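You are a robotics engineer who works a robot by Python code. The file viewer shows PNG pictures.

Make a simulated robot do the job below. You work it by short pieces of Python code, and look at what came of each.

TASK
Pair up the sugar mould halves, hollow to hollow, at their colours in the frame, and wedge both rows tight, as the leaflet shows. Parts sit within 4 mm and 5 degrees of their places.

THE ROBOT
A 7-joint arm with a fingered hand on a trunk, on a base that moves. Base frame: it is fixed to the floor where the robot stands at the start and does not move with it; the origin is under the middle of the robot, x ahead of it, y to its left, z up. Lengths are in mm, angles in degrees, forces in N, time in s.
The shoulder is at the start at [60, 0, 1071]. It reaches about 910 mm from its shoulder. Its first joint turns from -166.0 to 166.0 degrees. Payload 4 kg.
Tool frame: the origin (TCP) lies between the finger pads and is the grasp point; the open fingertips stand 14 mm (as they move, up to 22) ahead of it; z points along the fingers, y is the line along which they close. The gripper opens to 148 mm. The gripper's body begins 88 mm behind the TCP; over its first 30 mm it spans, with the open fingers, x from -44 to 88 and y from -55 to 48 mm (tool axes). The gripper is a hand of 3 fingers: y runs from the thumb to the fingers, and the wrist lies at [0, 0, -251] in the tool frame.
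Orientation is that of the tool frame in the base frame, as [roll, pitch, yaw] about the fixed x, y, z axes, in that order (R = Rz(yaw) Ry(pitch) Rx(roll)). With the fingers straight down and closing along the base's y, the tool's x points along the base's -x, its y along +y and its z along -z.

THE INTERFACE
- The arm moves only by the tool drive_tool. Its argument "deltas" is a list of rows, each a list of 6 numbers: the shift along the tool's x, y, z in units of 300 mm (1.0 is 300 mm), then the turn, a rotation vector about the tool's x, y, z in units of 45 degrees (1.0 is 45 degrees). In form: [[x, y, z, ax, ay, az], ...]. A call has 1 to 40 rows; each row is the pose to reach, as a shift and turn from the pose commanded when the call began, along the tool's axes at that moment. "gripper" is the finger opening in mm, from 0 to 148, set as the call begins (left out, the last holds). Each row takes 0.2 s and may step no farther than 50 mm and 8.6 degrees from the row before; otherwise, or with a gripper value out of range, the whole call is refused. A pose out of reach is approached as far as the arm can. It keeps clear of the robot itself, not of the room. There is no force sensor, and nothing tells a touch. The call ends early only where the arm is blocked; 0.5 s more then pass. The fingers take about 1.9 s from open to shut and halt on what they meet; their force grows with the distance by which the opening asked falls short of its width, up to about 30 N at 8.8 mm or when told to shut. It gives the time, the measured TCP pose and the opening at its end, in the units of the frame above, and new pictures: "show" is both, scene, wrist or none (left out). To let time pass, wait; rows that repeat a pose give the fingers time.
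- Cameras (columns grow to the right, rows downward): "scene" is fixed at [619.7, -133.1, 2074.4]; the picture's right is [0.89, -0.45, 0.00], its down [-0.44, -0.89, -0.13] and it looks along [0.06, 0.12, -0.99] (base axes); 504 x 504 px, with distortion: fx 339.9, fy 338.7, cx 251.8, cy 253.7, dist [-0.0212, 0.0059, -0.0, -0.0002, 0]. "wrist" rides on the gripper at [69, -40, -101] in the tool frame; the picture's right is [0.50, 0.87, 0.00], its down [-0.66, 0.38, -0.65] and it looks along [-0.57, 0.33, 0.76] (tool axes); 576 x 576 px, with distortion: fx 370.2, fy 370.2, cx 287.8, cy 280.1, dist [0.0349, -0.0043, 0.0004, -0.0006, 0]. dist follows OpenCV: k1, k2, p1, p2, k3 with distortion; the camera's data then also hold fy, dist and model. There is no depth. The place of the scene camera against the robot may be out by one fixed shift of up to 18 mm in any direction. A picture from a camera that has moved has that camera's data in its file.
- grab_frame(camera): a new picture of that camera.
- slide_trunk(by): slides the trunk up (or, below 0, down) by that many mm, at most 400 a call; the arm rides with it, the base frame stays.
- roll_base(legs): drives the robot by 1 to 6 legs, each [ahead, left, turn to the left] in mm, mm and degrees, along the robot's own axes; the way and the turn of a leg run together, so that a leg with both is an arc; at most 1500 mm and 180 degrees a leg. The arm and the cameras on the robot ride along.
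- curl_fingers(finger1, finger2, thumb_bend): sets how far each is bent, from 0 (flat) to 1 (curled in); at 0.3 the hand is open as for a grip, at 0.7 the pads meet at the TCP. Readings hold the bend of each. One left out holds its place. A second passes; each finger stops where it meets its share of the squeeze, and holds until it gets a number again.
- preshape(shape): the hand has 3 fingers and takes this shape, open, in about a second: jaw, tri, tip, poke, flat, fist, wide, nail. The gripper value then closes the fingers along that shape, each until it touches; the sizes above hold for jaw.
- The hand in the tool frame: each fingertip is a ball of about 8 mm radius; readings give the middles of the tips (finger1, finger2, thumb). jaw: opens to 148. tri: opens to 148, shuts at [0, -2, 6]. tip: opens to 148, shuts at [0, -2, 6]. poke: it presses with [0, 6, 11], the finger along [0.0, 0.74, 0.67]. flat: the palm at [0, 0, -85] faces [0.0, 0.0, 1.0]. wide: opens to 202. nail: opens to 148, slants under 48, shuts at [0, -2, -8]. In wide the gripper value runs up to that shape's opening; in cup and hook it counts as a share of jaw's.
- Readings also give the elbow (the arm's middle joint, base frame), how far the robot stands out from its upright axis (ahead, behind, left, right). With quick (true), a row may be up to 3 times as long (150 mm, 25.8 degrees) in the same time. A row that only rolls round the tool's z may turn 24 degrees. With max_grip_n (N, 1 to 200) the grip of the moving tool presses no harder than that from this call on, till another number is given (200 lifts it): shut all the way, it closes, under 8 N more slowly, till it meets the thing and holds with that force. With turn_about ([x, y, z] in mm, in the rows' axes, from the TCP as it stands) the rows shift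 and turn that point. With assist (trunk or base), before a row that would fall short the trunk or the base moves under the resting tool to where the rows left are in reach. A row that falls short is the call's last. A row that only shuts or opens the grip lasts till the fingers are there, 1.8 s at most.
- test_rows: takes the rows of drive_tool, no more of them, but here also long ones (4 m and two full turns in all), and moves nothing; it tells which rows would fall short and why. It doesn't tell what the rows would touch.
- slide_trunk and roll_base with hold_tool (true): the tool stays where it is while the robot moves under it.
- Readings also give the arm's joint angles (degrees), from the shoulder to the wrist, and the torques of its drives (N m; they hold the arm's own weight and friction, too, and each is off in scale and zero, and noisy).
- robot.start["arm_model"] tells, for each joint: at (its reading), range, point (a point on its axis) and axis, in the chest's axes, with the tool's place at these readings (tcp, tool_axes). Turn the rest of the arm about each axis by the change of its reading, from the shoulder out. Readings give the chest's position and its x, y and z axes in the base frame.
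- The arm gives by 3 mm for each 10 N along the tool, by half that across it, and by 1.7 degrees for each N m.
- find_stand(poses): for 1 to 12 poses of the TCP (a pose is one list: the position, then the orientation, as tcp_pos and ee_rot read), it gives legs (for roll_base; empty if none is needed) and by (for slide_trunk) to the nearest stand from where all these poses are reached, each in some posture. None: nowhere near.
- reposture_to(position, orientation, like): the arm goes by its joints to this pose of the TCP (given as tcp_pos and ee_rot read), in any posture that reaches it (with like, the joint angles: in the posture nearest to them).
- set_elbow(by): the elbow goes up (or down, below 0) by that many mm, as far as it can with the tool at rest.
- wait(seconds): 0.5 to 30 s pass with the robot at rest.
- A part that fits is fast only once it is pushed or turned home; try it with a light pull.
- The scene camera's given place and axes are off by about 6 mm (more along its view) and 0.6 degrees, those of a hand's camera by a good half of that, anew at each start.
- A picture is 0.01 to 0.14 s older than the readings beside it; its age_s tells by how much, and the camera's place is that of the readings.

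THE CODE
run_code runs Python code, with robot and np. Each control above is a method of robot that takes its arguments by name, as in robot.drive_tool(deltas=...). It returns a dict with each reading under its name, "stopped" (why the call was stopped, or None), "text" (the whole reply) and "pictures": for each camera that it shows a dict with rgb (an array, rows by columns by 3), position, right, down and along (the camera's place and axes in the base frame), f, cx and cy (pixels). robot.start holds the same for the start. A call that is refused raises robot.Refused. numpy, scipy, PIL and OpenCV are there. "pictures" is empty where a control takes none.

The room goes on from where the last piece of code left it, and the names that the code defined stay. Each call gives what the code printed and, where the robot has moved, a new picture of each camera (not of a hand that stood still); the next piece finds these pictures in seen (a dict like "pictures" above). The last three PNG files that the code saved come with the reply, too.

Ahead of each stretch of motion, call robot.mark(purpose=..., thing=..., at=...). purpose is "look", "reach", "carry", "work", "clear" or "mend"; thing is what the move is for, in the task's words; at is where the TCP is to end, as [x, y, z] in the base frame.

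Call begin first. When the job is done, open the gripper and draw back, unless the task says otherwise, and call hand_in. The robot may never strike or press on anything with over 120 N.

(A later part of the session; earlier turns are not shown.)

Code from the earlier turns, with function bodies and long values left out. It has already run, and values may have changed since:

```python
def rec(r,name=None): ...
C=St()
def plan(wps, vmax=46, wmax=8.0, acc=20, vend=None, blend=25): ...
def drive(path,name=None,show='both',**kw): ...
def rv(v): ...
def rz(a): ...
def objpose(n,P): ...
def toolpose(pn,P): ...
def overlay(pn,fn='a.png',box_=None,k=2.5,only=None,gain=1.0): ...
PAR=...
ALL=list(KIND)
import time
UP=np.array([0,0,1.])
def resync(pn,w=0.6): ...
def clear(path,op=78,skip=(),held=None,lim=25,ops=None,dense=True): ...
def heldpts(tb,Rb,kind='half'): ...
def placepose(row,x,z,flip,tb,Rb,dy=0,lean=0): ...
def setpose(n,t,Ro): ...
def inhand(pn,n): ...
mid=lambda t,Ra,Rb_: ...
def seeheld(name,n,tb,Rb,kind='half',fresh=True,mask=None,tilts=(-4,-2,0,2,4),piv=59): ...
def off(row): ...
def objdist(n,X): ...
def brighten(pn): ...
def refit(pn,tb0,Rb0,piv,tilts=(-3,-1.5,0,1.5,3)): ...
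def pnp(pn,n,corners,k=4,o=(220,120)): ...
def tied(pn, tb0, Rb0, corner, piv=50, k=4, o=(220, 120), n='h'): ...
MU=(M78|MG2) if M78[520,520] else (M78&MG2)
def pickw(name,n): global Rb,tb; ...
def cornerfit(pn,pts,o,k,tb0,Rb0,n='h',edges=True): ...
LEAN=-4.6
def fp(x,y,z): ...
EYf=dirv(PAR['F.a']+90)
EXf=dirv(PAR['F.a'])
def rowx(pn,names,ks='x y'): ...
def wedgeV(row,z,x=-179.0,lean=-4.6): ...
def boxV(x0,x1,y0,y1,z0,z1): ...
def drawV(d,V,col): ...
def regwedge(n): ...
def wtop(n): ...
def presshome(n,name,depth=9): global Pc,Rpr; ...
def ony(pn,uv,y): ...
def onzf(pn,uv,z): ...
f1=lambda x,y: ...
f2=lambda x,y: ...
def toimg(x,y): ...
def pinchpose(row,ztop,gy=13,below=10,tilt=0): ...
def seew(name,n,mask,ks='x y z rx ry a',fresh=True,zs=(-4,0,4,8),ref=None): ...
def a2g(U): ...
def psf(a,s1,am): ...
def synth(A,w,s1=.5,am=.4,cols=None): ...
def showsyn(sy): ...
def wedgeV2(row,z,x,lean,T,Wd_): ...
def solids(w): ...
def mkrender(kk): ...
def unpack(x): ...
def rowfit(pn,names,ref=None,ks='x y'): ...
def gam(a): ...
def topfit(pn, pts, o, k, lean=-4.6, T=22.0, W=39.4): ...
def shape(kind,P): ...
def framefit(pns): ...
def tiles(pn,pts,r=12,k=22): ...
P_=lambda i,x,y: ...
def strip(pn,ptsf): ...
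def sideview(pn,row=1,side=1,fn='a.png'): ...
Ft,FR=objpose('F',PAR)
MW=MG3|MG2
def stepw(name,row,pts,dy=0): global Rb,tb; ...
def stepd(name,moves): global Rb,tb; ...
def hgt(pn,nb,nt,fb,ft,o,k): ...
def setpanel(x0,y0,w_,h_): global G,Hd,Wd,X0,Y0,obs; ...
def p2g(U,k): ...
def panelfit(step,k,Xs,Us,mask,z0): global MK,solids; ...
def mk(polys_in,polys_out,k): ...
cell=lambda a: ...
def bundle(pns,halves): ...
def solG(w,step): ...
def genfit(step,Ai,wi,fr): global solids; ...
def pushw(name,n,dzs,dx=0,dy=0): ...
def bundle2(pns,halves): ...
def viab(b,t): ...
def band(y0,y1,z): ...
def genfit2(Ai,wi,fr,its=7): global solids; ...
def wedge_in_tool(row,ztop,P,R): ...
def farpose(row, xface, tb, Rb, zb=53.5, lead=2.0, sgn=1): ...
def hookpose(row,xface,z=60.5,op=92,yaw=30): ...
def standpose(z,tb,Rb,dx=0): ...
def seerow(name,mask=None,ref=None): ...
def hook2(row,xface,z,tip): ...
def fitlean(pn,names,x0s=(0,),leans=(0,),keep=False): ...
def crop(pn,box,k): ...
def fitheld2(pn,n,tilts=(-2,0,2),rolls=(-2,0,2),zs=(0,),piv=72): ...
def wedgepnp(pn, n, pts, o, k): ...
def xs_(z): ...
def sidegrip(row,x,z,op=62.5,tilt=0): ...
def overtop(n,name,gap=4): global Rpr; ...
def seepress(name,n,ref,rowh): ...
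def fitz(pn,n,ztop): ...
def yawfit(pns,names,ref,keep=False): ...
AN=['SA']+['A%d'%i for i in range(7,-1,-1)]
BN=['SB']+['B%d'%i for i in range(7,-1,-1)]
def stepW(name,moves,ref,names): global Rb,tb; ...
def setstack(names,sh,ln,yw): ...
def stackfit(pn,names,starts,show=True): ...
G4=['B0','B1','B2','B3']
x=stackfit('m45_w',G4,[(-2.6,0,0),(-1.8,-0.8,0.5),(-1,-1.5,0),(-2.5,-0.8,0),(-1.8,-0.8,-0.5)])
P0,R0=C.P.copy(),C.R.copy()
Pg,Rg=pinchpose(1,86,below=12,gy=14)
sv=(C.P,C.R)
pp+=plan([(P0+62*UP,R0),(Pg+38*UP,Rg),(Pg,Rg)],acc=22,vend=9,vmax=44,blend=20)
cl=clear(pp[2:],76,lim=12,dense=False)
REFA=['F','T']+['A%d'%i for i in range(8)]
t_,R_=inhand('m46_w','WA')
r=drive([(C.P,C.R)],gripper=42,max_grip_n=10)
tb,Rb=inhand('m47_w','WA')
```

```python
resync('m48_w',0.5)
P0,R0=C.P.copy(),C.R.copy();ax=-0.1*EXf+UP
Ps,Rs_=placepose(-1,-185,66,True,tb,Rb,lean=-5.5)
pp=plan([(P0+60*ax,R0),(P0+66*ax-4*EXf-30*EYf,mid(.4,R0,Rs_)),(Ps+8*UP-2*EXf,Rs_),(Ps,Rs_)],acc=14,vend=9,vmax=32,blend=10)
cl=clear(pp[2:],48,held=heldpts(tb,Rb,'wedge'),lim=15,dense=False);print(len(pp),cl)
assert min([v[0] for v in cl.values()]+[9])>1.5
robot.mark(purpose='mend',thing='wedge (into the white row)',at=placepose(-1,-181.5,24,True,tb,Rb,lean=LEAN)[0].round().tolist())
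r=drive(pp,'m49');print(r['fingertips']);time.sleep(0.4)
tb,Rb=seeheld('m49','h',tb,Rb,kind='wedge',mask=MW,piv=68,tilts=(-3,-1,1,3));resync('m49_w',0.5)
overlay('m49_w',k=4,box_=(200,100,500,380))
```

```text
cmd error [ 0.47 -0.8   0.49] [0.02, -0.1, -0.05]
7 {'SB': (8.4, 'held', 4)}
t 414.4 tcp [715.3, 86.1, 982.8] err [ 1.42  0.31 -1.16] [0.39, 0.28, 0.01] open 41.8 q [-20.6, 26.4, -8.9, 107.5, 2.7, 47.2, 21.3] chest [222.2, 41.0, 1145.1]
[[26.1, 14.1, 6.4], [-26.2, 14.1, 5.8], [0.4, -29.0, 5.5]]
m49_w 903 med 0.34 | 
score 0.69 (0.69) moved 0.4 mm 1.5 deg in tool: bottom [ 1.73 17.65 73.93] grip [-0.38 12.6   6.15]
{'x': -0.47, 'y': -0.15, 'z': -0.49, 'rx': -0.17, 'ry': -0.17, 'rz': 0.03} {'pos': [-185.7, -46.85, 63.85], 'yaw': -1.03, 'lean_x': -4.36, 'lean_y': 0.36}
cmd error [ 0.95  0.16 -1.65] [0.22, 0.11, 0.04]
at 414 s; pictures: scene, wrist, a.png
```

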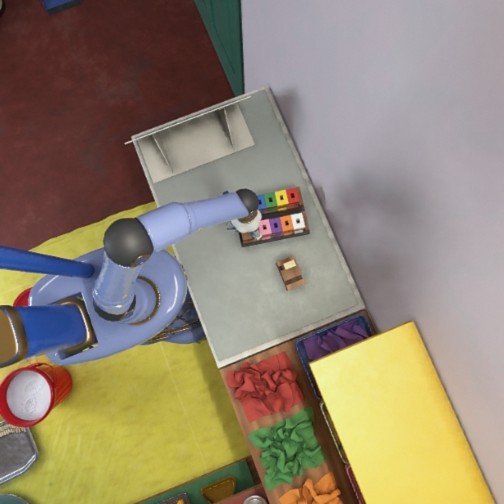

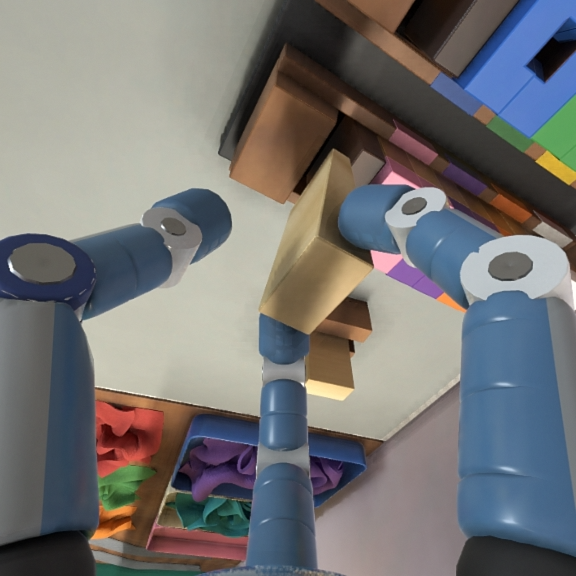

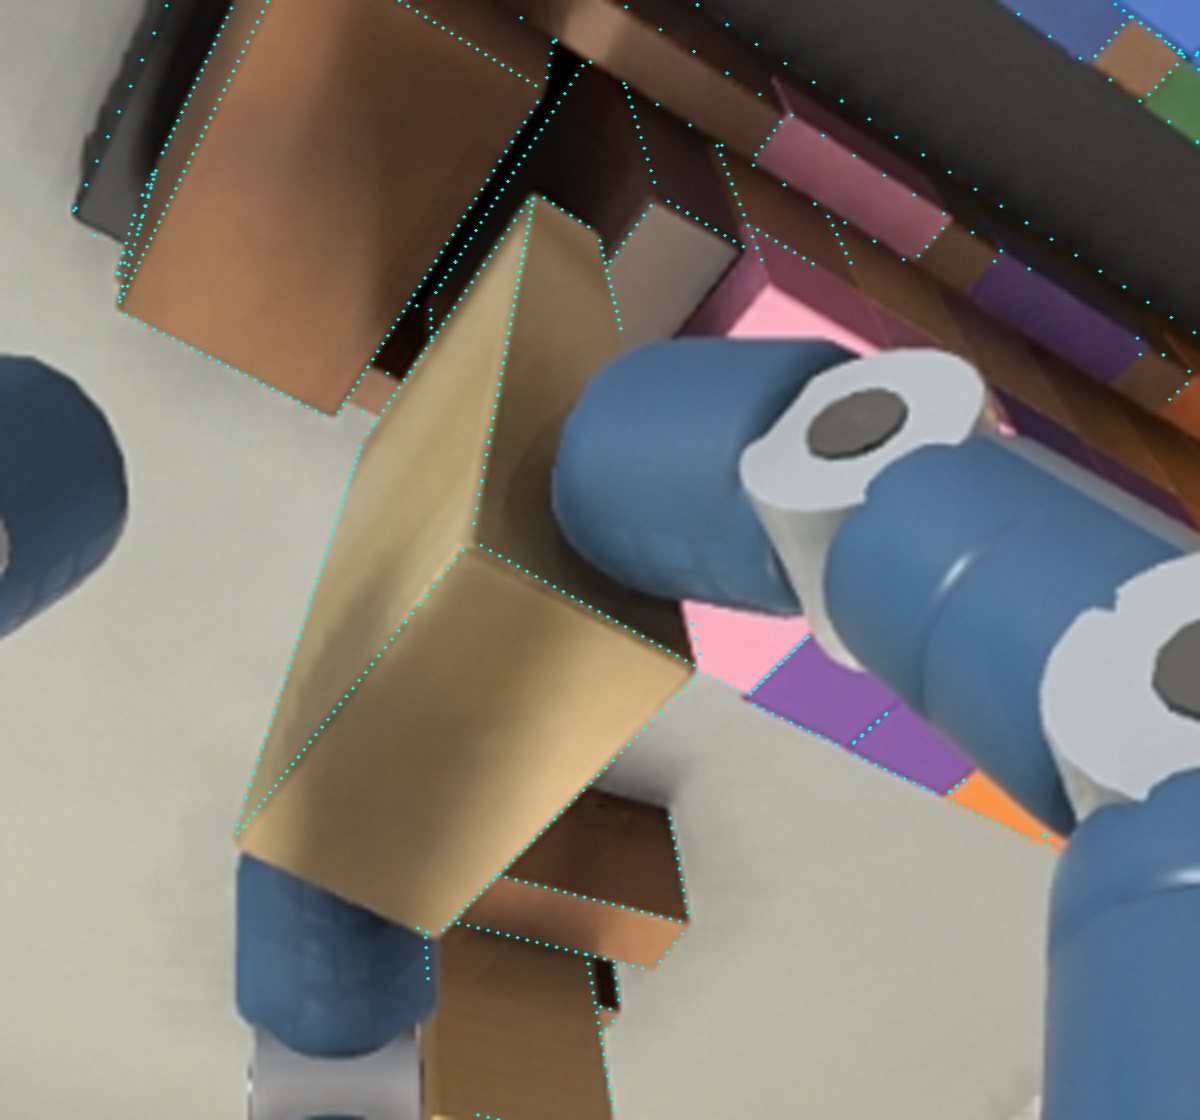

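```python
pts=[(-184.8,60),(-184.4,52),(-183.8,44),(-183.4,39),(-183.1,36)]
r=drive([placepose(-1,x,z,True,tb,Rb,lean=-5.3) for x,z in pts],'m50');print(r['fingertips'],r['joint torques']);time.sleep(0.5)
tb,Rb=seeheld('m50','h',tb,Rb,kind='wedge',mask=MW,piv=68,tilts=(-1,0,1));print('top',FR.T@(wtop('h')-Ft))
T_,R_=toolpose('m50_w',PAR);print('err',FR.T@(T_-C.P))
overlay('m50_w',k=4,box_=(200,100,500,380))
def gaps(n,sh):
    t,Ro=objpose(n,PAR);M=FR.T@Ro;p=FR.T@(t-Ft);ln=np.degrees(np.arctan2(M[0,2],M[2,2]));x,z=p[0],p[2]
    back=lambda zz:x-4.62+(zz-z)*np.tan(np.radians(ln-4.7));front=lambda zz:x+4.62+(zz-z)*np.tan(np.radians(ln+4.7))
    blk=lambda zz:-183.72-0.165*(zz-5.5);sp=-174.55+sh
    print('gaps: block edge %.2f, block at foot %.2f, spacer at foot %.2f, spacer top %.2f'%(back(50)-blk(50),back(z)-blk(z),sp-front(z),sp-front(60)))
gaps('h',-1.25)
ALL.append('h');yawfit(['m50_w'],BN[:6],REFA);ALL.remove('h')
```

```text
t 415.7 tcp [718.6, 84.2, 954.3] err [ 2.65 -0.59  0.14] [0.05, 0.03, -0.14] open 41.5 q [-21.5, 29.2, -10.3, 109.2, 4.3, 41.8, 18.8] chest [222.3, 41.1, 1145.6]
[[25.9, 15.4, 5.8], [-25.3, 15.1, 5.4], [0.4, -29.0, 5.5]] [0.04, -15.08, -0.32, -5.18, -0.02, 0.03, -0.02]
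m50_w 919 med 0.27 | 
score 0.68 (0.68) moved 1.3 mm 1.0 deg in tool: bottom [ 1.92 17.52 74.76] grip [-0.94 13.41  6.94]
{'x': -0.84, 'y': -0.5, 'z': 0.79, 'rx': -0.1, 'ry': -0.16, 'rz': 0.0} {'pos': [-180.99, -47.44, 36.14], 'yaw': -0.32, 'lean_x': -4.64, 'lean_y': -0.59}
top [-187.47  -48.27  115.88]
err [ 2.04 -0.56  0.93]
gaps: block edge 3.17, block at foot 3.16, spacer at foot 0.57, spacer top 0.55
SB [-168.77, -47.11] -0.31 | B7 [-151.46, -46.03] 0.44 | B6 [-131.68, -46.3] 0.61 | B5 [-111.65, -47.31] 0.16 | B4 [-91.48, -47.58] 0.24 | B3 [-71.6, -47.81] 0.21 |
at 416 s; pictures: scene, wrist, a.png
```

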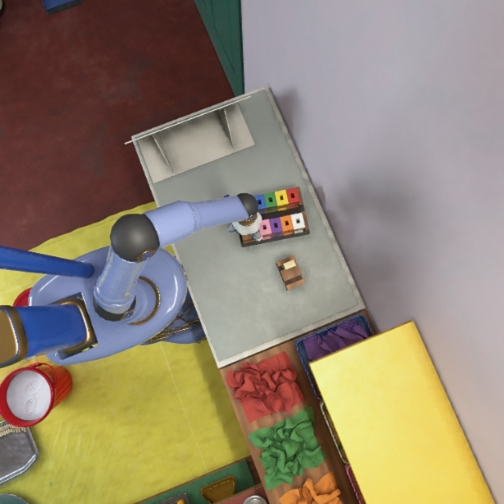

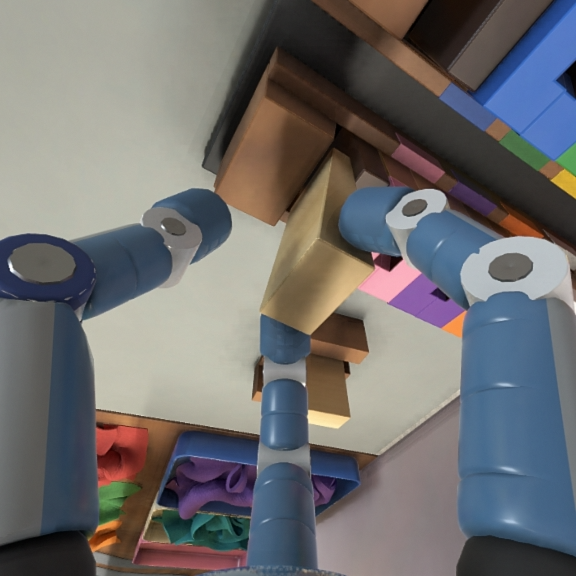

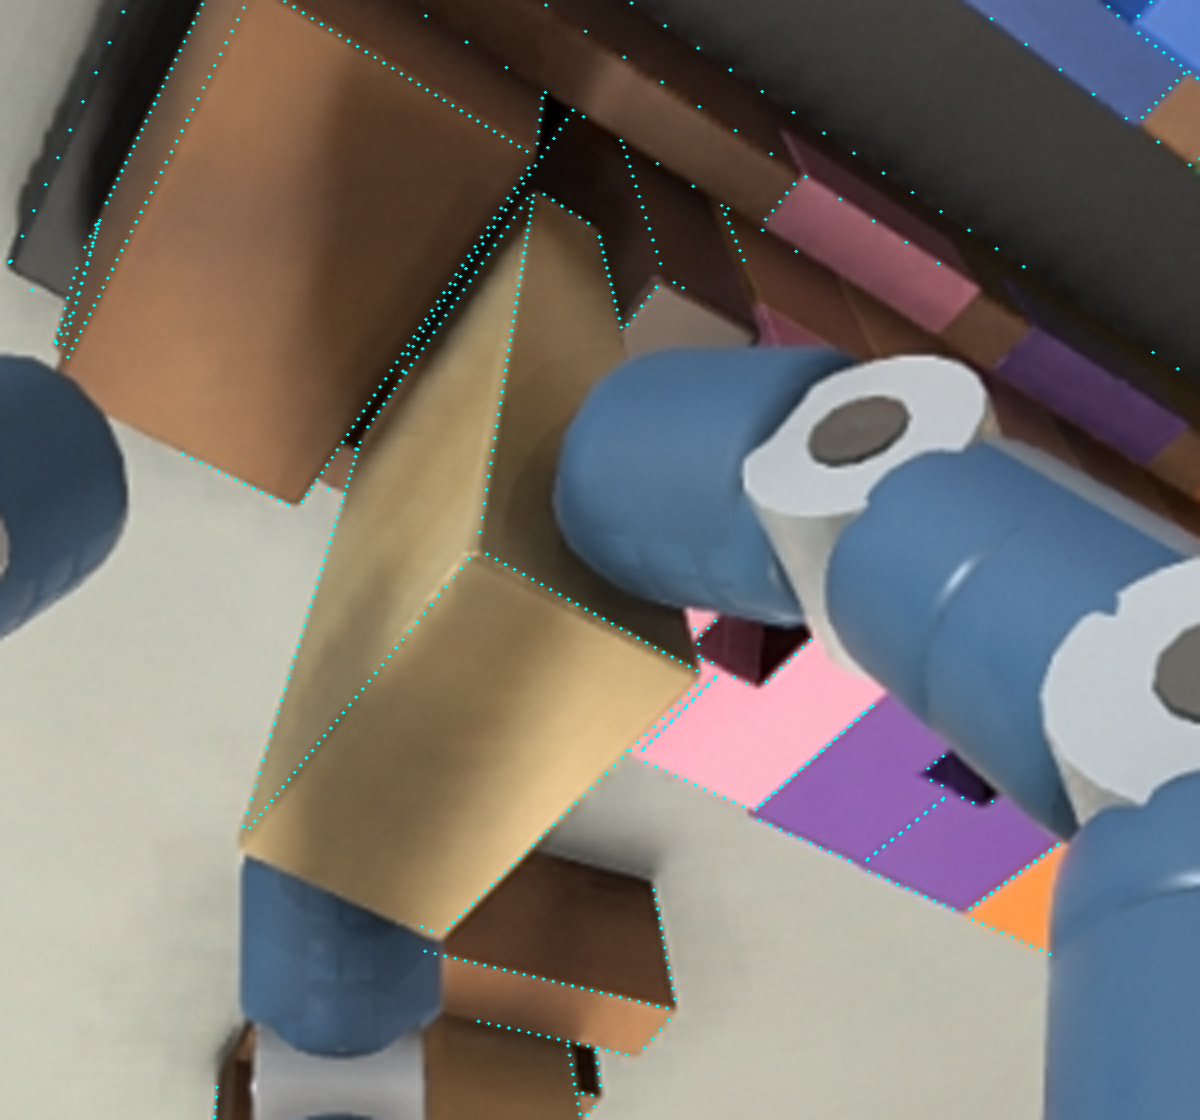

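```python
stepW('m51',[(-1.0,0.4,-2.5),(-1.8,0.7,-6),(-2.2,0.9,-9),(-2.3,1.0,-11)],REFA,BN[:6]);gaps('h',-1.3)
```

```text
t 417.1 tcp [714.5, 85.7, 946.3] err [ 0.5  -0.67  3.14] [-0.07, -0.04, -0.13] open 42.1 q [-21.7, 29.9, -10.1, 110.2, 4.5, 40.1, 19.1] chest [222.2, 41.0, 1145.6]
[[25.9, 15.4, 5.8], [-25.3, 15.1, 5.4], [0.4, -29.0, 5.5]] [-0.19, -14.32, -0.08, -5.22, 0.06, 0.07, 0.01]
m51_w 810 med 0.26 | 
score 0.73 (0.73) moved 0.6 mm 3.3 deg in tool: bottom [ 1.21 21.23 73.83] grip [-0.72 13.41  7.32]
{'x': 0.06, 'y': 0.56, 'z': -0.51, 'rx': -0.0, 'ry': -0.01, 'rz': 0.02} {'pos': [-181.16, -46.54, 27.84], 'yaw': -0.53, 'lean_x': -7.79, 'lean_y': 0.18}
top [-192.04  -46.29  107.1 ]
err [0.57 0.05 2.63]
SB [-169.06, -45.12] 0.19 | B7 [-151.45, -46.23] 0.88 | B6 [-131.53, -46.34] 0.49 | B5 [-111.53, -47.29] 0.15 | B4 [-91.72, -47.52] 0.72 | B3 [-71.45, -47.8] -0.19 | 
gaps: block edge 0.36, block at foot 1.62, spacer at foot 0.69, spacer top 2.44
at 417 s; pictures: scene, wrist, a.png
```

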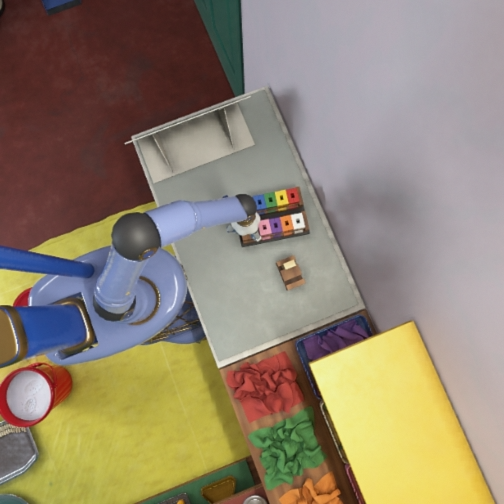

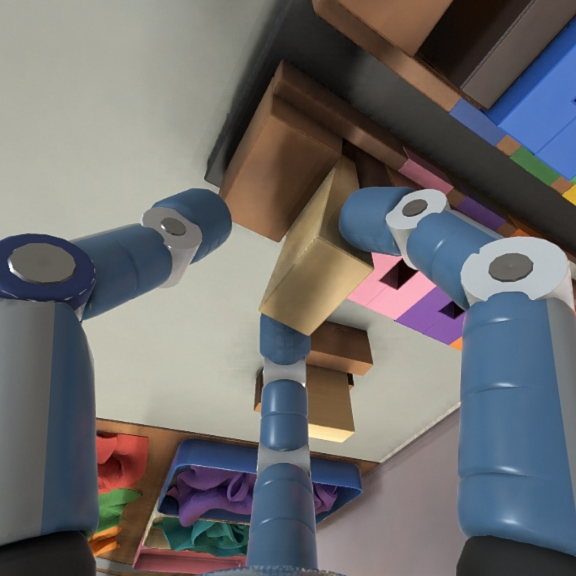

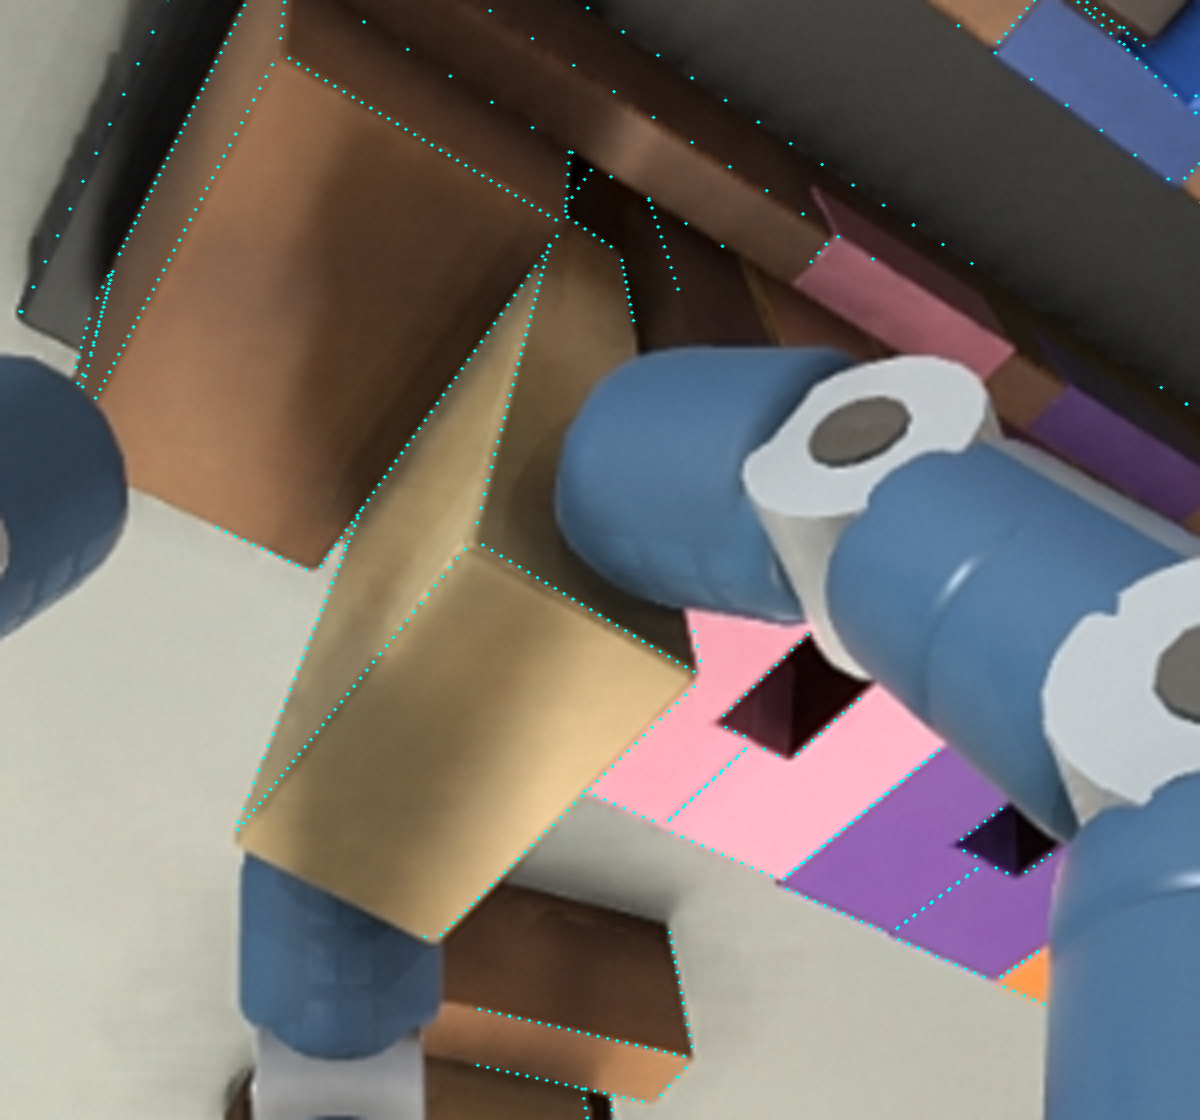

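```python
regwedge('WA')
P0,R0=C.P.copy(),C.R.copy()
r=drive([(P0,R0)],'m52',gripper=62);print(r['fingertips'],r['joint torques']);time.sleep(0.6)
setpose('WA',Ft+FR@[xs_(14),-47,14],FR@rv([0,LEAN,0])@rz(180))
seew('m52','WA',MU,zs=(-8,-5,-2,0,2,5),ref=REFA);print('top',FR.T@(wtop('WA')-Ft))
yawfit(['m52_w'],BN[:6],REFA)
overlay('m52_w',k=4,box_=(200,100,500,380))
```

```text
t 418.3 tcp [714.6, 85.8, 946.3] err [ 0.6  -0.57  3.14] [-0.07, -0.04, -0.13] open 61.2 q [-21.7, 29.9, -10.1, 110.1, 4.5, 40.1, 19.1] chest [222.2, 41.0, 1145.6]
[[33.3, 19.8, 6.8], [-32.6, 19.7, 4.4], [-0.3, -39.3, 6.0]] [-0.04, -14.68, -0.36, -4.96, 0.01, 0.1, 0.0]
WA 0.7 {'pos': [-180.08, -46.45, 12.41], 'yaw': -0.69, 'lean_x': -4.71, 'lean_y': -1.14} top 92.13 seen tcp [714.58  86.21 946.02] cmd [714.    86.37 943.16]
top [-186.66  -48.04   92.13]
SB [-167.95, -44.47] 1.32 | B7 [-150.73, -46.23] 0.3 | B6 [-130.83, -46.31] 0.46 | B5 [-110.82, -47.31] 0.02 | B4 [-90.99, -47.54] 0.74 | B3 [-70.91, -47.75] 0.26 |
at 418 s; pictures: scene, wrist, a.png
```

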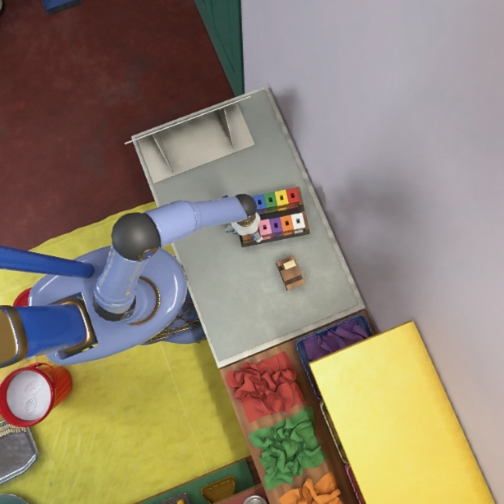

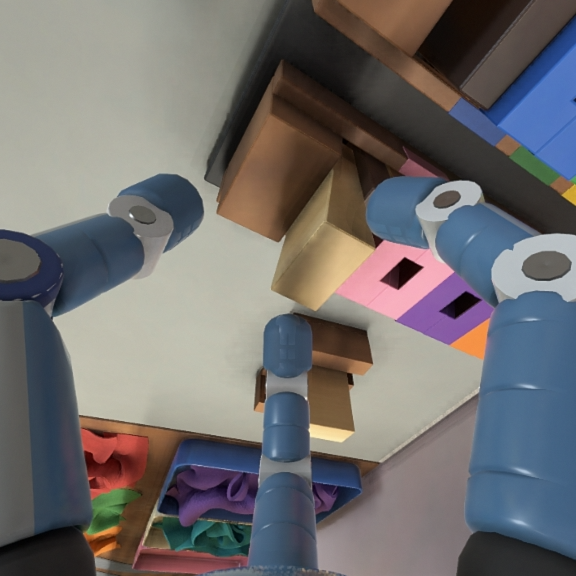

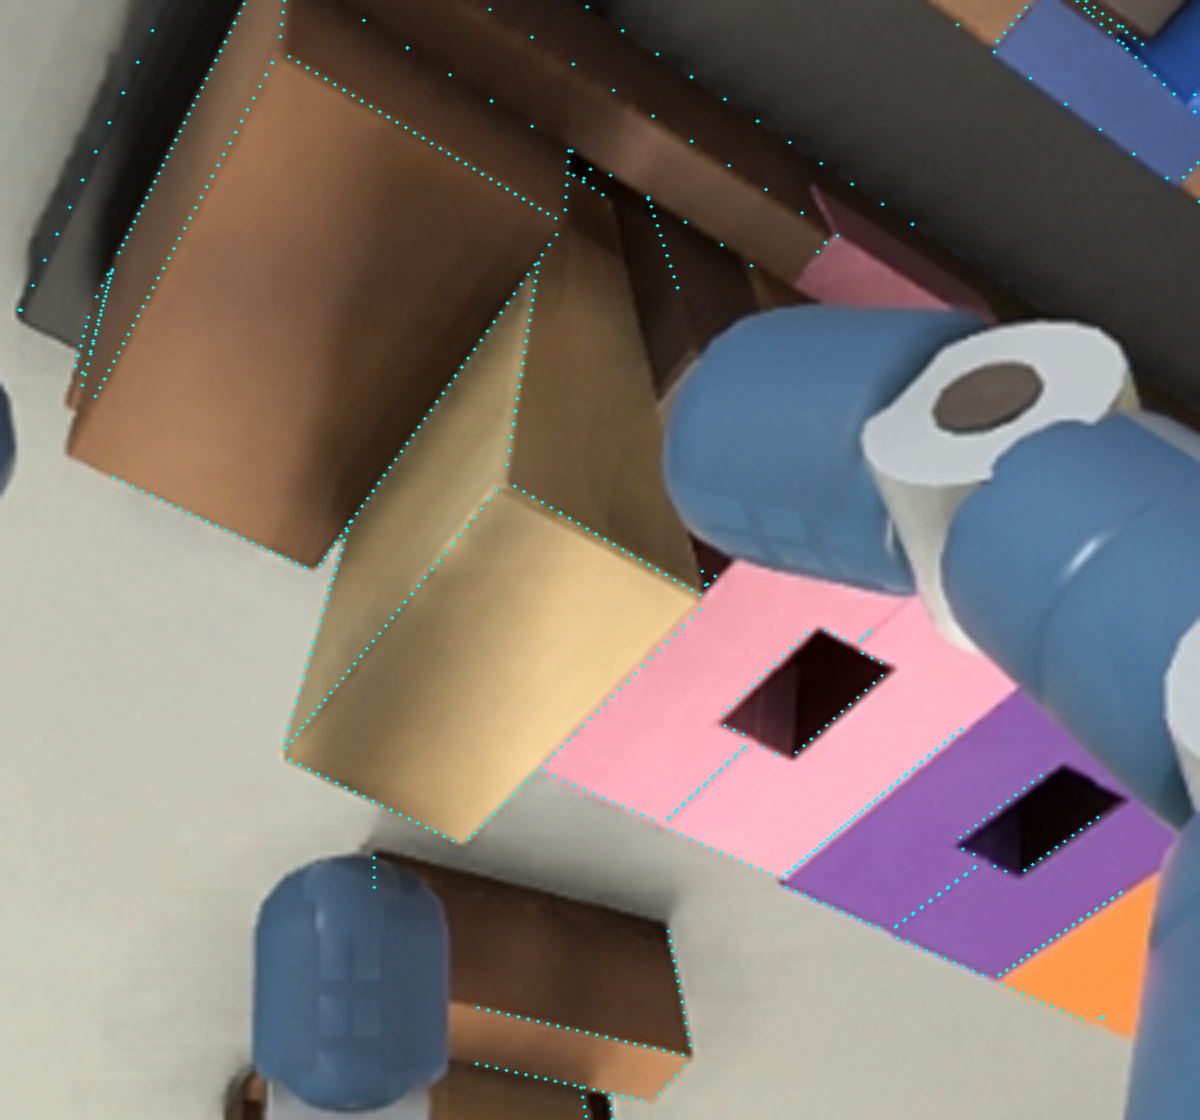

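```python
setstack(BN,-0.8,0,0.1);setstack(AN,0,0,0);resync('m52_w',0.5)
P0,R0=C.P.copy(),C.R.copy()
Pq,Rq=sidegrip(1,-12.5,41,tilt=9);Pq=Pq-0.5*EYf
pp=plan([(P0+24*UP,R0),(Pq+58*UP,Rq),(Pq+42*UP,Rq)],acc=16,vend=12,vmax=44,blend=10)
cl=clear(pp,78,lim=15);print(len(pp),cl)
assert min([v[0] for v in cl.values()]+[9])>4
robot.mark(purpose='mend',thing='red row of mould halves (ease it back)',at=Pq.round().tolist())
r=drive(pp,'m53',gripper=78);print(r['fingertips'],r['bend']);time.sleep(0.3)
seerow('m53');resync('m53_w',0.7)
T_,R_=toolpose('m53_w',PAR);print('tips in frame',(T_+np.array(r['fingertips'])@R_.T-Ft)@FR)
overlay('m53_w',k=2)
yawfit(['m53_w'],BN,['F','T']);yawfit(['m53_w'],AN,['F','T'])
```

```text
cmd error [ 0.58 -0.16  2.86] [-0.08, -0.09, -0.06]
11 {'wall': (8.9, 'f1', 10), 'A0': (10.3, 'th', 10), 'A1': (10.7, 'f2', 10), 'WA': (10.6, 'f2', 0)}
t 420.9 tcp [940.8, 115.4, 936.6] err [-0.52 -3.1   0.06] [0.1, 0.12, -0.22] open 77.1 q [-22.7, 63.5, -22.0, 49.9, 18.4, 61.0, 76.2] chest [222.3, 40.9, 1145.6]
[[39.9, 24.2, 5.9], [-40.1, 23.3, 5.8], [-0.9, -47.5, 5.7]] [0.49, 0.49, 0.49]
m53_w 2175 med 0.25 | 
cmd error [-0.12 -3.94 -0.75] [0.04, 0.19, -0.08]
tips in frame [[ 53.9   41.58  92.56]
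 [-15.08   2.45  81.99]
 [-16.42  83.36  81.85]]
SB [-168.37, -46.66] 3.39 | B7 [-152.08, -46.41] -0.46 | B6 [-131.53, -46.46] 0.53 | B5 [-111.49, -47.55] 0.17 | B4 [-91.44, -47.76] 0.3 | B3 [-71.3, -47.89] -0.6 | B2 [-49.94, -47.22] 1.9 | B1 [-31.03, -48.23] 0.97 | B0 [-10.89, -47.51] 0.05 | 
SA - | A7 - | A6 [-130.9, 46.23] 0.27 | A5 [-110.59, 46.78] -0.51 | A4 [-90.79, 46.49] 0.39 | A3 [-70.75, 46.39] 0.33 | A2 [-50.57, 47.46] 0.43 | A1 [-30.69, 46.37] 0.67 | A0 [-10.58, 46.36] -0.71 |
at 421 s; pictures: scene, wrist, a.png
```

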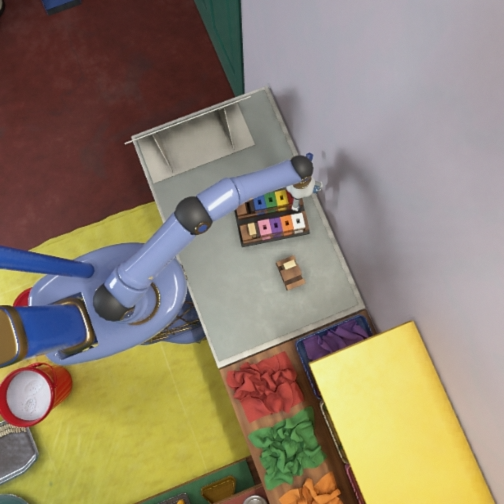

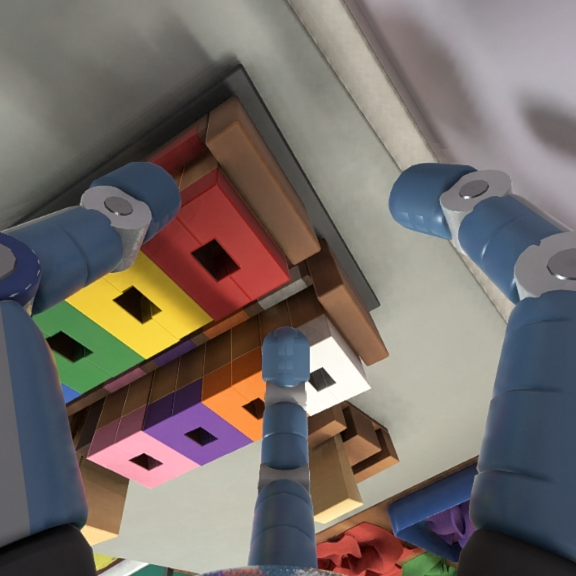

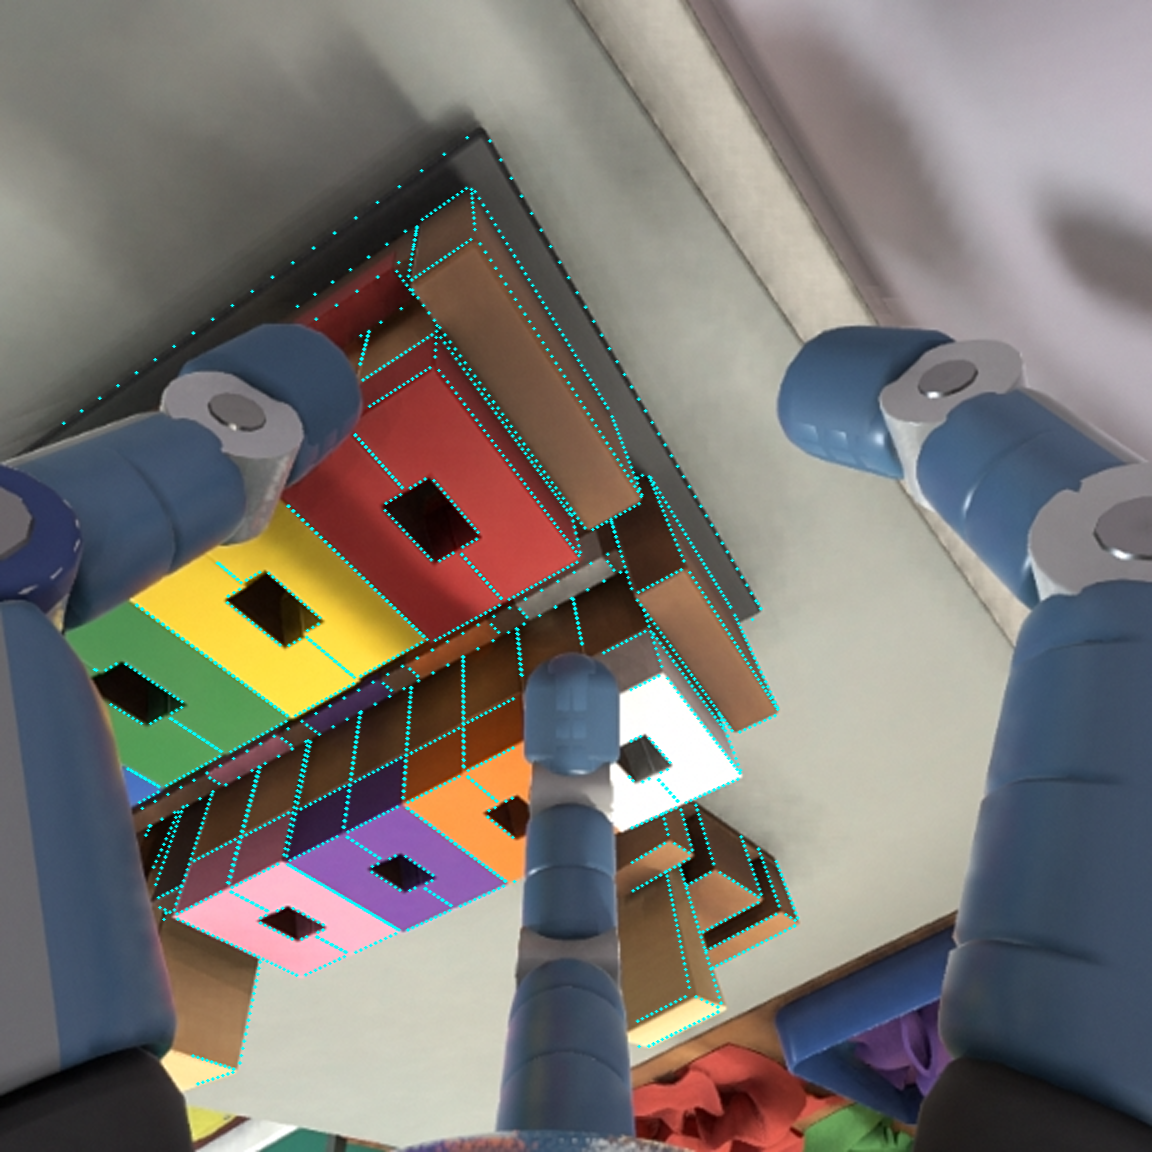

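```python
resync('m53_w',1.0)
pp=plan([(Pq+36*UP,Rq),(Pq,Rq)],acc=8,vend=6,vmax=16,blend=4)
r=drive(pp,'m54');time.sleep(0.3)
seerow('m54');resync('m54_w',1.0)
T_,R_=toolpose('m54_w',PAR);tips=(T_+np.array(r['fingertips'])@R_.T-Ft)@FR;print('tips in frame',tips)
overlay('m54_w',k=2)
G4A=['A0','A1','A2','A3']
stackfit('m54_w',G4A,[(-0.3,0,0)]);setstack(AN,0,0,0)
```

```text
cmd error [-0.03 -1.18 -0.22] [0.01, 0.06, -0.02]
t 422.2 tcp [943.4, 120.9, 895.6] err [2.08 2.4  1.06] [0.03, -0.01, 0.07] open 77.1 q [-22.9, 67.3, -21.3, 49.6, 18.8, 57.4, 76.7] chest [222.3, 41.0, 1145.6]
m54_w 2137 med 0.25 | 
cmd error [1.05 2.12 0.54] [0.07, 0.06, -0.0]
tips in frame [[ 53.4   47.79  51.94]
 [-15.51   8.58  41.19]
 [-16.96  89.5   41.14]]
m54_w shift, lean, skew [-0.34  0.36  0.26] score 0.61
at 422 s; pictures: scene, wrist, a.png
```

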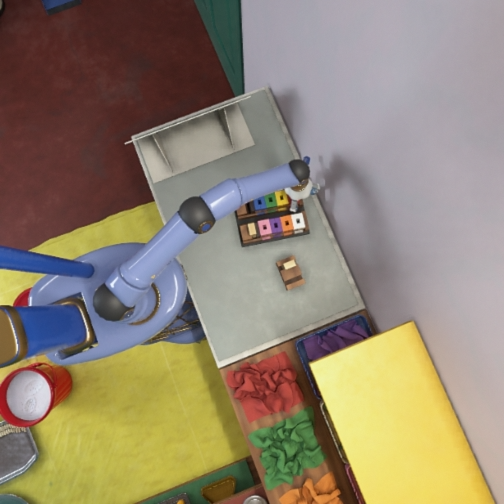

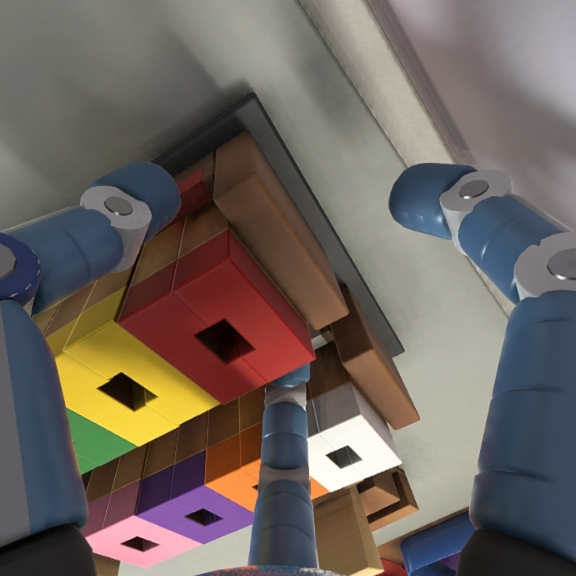

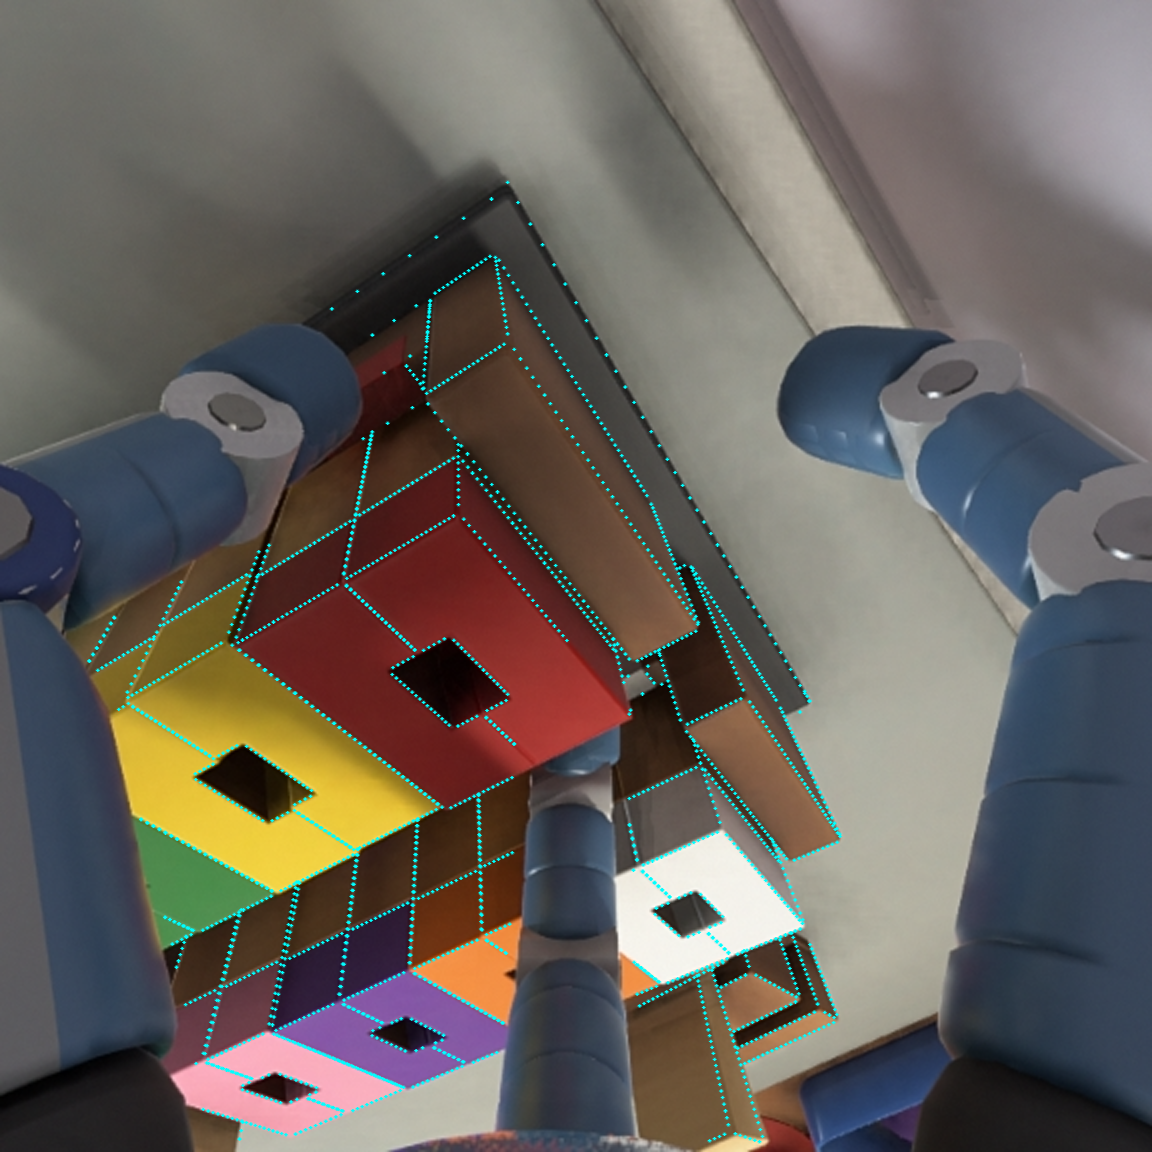

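```python
r=drive([(C.P-1.7*EYf,C.R)],'m55');time.sleep(0.3)
seerow('m55');resync('m55_w',1.0)
T_,R_=toolpose('m55_w',PAR);tips=(T_+np.array(r['fingertips'])@R_.T-Ft)@FR;print('tips in frame',tips,'tcp',FR.T@(T_-Ft))
assert abs(tips[1:,1].mean()-46.7)<1.3 and abs(tips[1:,0].mean()+16.5)<2.5 and tips[1:,2].min()>38.5
r=robot.curl_fingers(finger2=0.545,thumb_bend=0.545);rec(r);print(r['bend'],r['fingertips'],r['tcp_pos'],C.P,r['joint torques'])
time.sleep(0.2);seerow('m56',ref=['F','T']+['B%d'%i for i in range(8)])
T_,R_=toolpose('m56_w',PAR);print('tips in frame',(T_+np.array(r['fingertips'])@R_.T-Ft)@FR)
stackfit('m56_w',G4A,[(-0.3,0,0)]);overlay('m56_w',k=2)
```

```text
t 422.6 tcp [941.6, 119.4, 896.6] err [-0.32  0.41  1.52] [-0.04, -0.07, 0.07] open 77.1 q [-22.8, 67.1, -21.3, 50.2, 18.9, 57.0, 76.4] chest [222.3, 40.9, 1145.6]
m55_w 2161 med 0.27 | 
cmd error [-0.31 -0.01 -0.35] [0.02, -0.01, 0.0]
tips in frame [[ 53.1   46.    51.6 ]
 [-15.8    6.79  40.83]
 [-17.26  87.7   40.8 ]] tcp [ 6.1  47.01 50.19]
[0.49, 0.54, 0.54] [[39.9, 24.2, 5.9], [-32.3, 17.4, 6.6], [-0.2, -38.0, 6.3]] [941.4, 119.2, 896.7] [941.61 118.98 894.73] [-0.36, -22.41, -1.5, -6.53, 0.12, -0.18, 0.02]
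m56_w 1359 med 0.20 | 
tips in frame [[ 52.87  45.4   51.82]
 [-12.14  15.19  40.84]
 [-12.11  79.22  41.28]]
m56_w shift, lean, skew [-0.66  0.48  0.35] score 0.45
at 424 s; pictures: scene, wrist, a.png
```

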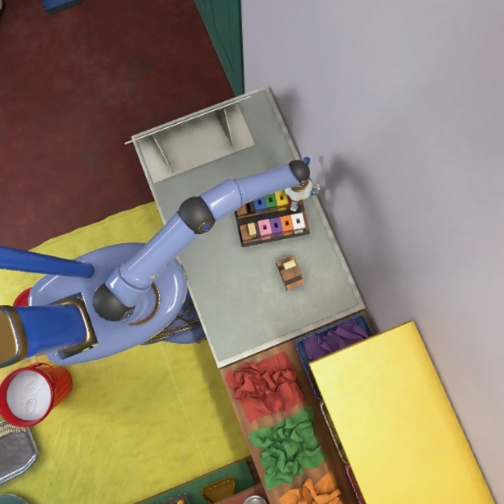

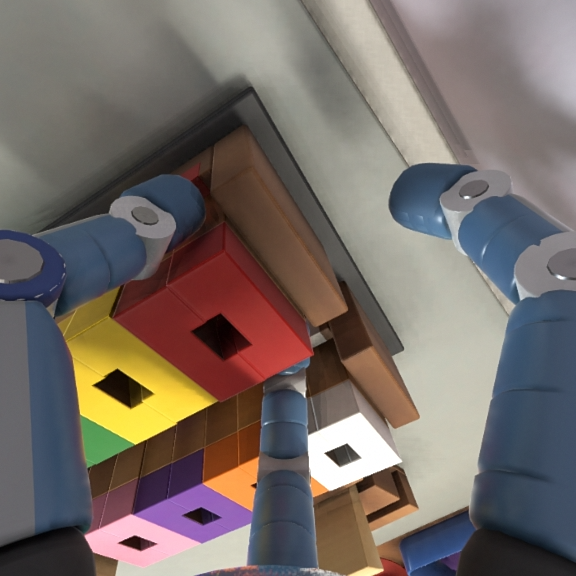

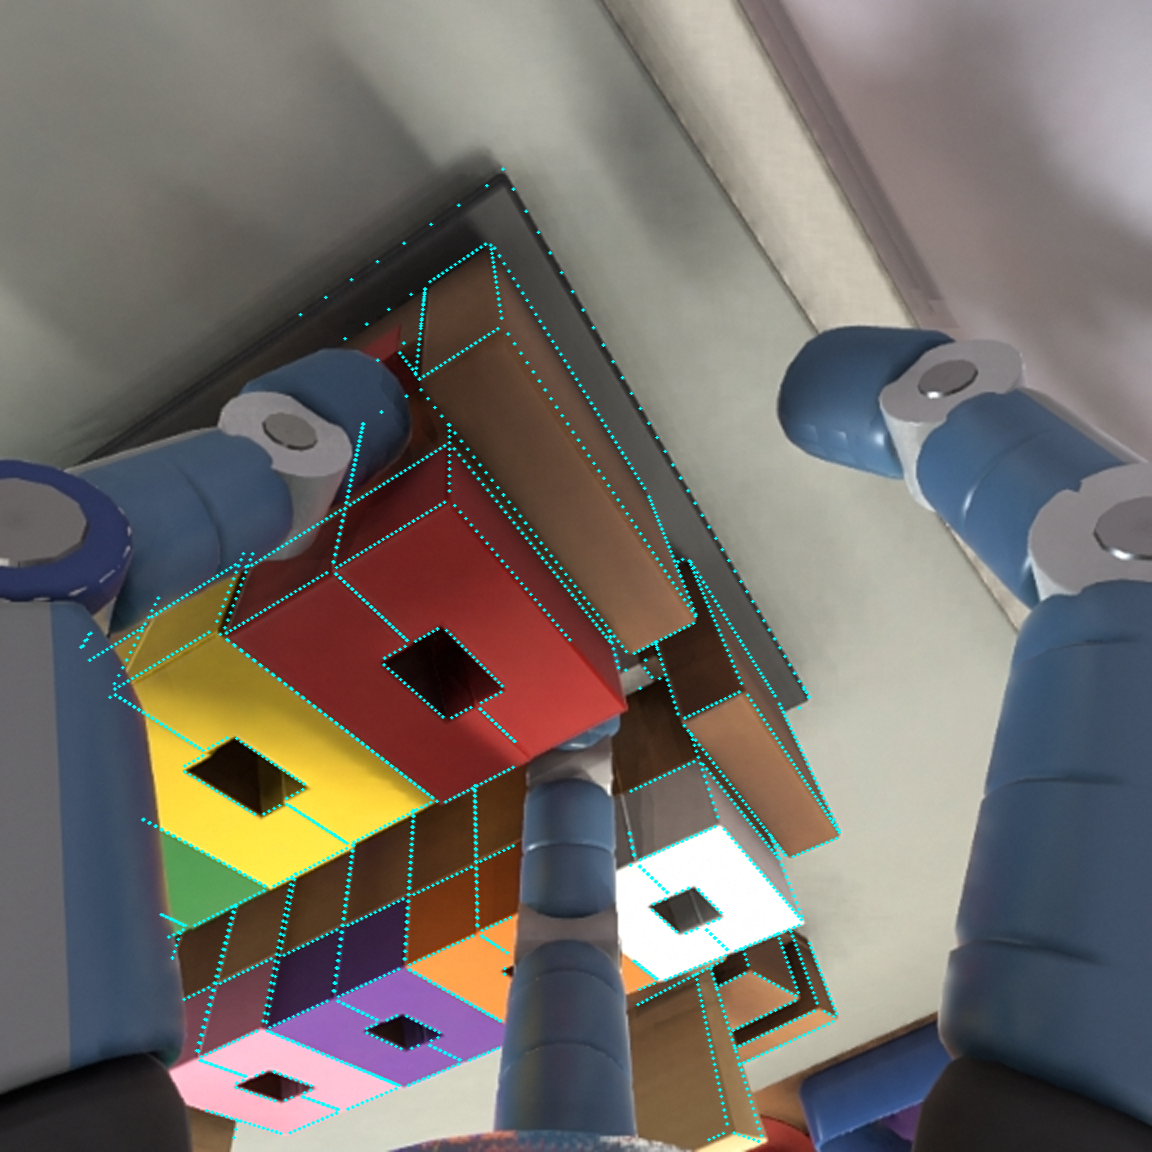

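```python
P0,R0=C.P.copy(),C.R.copy()
r=drive([(P0-d*EXf-min(d,4)*0.22*UP,R0) for d in(1,2,3,4,5)],'m57');print(r['fingertips'],r['joint torques'])
time.sleep(0.3);seerow('m57',ref=['F','T']+['B%d'%i for i in range(8)])
T_,R_=toolpose('m57_w',PAR);print('tips in frame',(T_+np.array(r['fingertips'])@R_.T-Ft)@FR)
for s in [(-3.4,0.3,0.3),(-2,-0.9,0.3),(-1,-2,0.3),(-2,-1.5,1),(-3.4,-0.5,0.3)]: x=stackfit('m57_w',G4A,[s])
x=stackfit('m57_w',G4A,[(-3.4,0.3,0.3),(-2,-0.9,0.3),(-1,-2,0.3),(-2,-1.5,1),(-3.4,-0.5,0.3)])
setstack(AN,*x);overlay('m57_w',k=3,box_=(40,80,420,460))
```

```text
t 425.2 tcp [938.9, 120.7, 893.9] err [2.11 0.38 0.05] [-0.06, -0.06, 0.07] open 56.6 q [-23.3, 66.4, -21.2, 52.0, 18.9, 56.0, 76.4] chest [222.4, 41.0, 1145.6]
[[39.9, 24.2, 5.9], [-33.2, 21.2, 5.9], [0.2, -36.2, 5.0]] [-0.51, -21.25, -1.25, -5.16, 0.06, 0.22, -0.01]
m57_w 1332 med 0.17 | 
tips in frame [[ 49.25  46.08  49.93]
 [-14.78  12.16  39.78]
 [-14.68  78.57  40.84]]
m57_w shift, lean, skew [-2.41  0.37  0.73] score 0.32
m57_w shift, lean, skew [-2.01  0.14 -0.01] score 0.33
m57_w shift, lean, skew [-0.3  -1.3   0.26] score 0.32
m57_w shift, lean, skew [-2.24  0.18  0.66] score 0.32
m57_w shift, lean, skew [-2.39  0.35  0.76] score 0.32
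m57_w shift, lean, skew [-2.01  0.14 -0.01] score 0.33
at 425 s; pictures: scene, wrist, a.png
```

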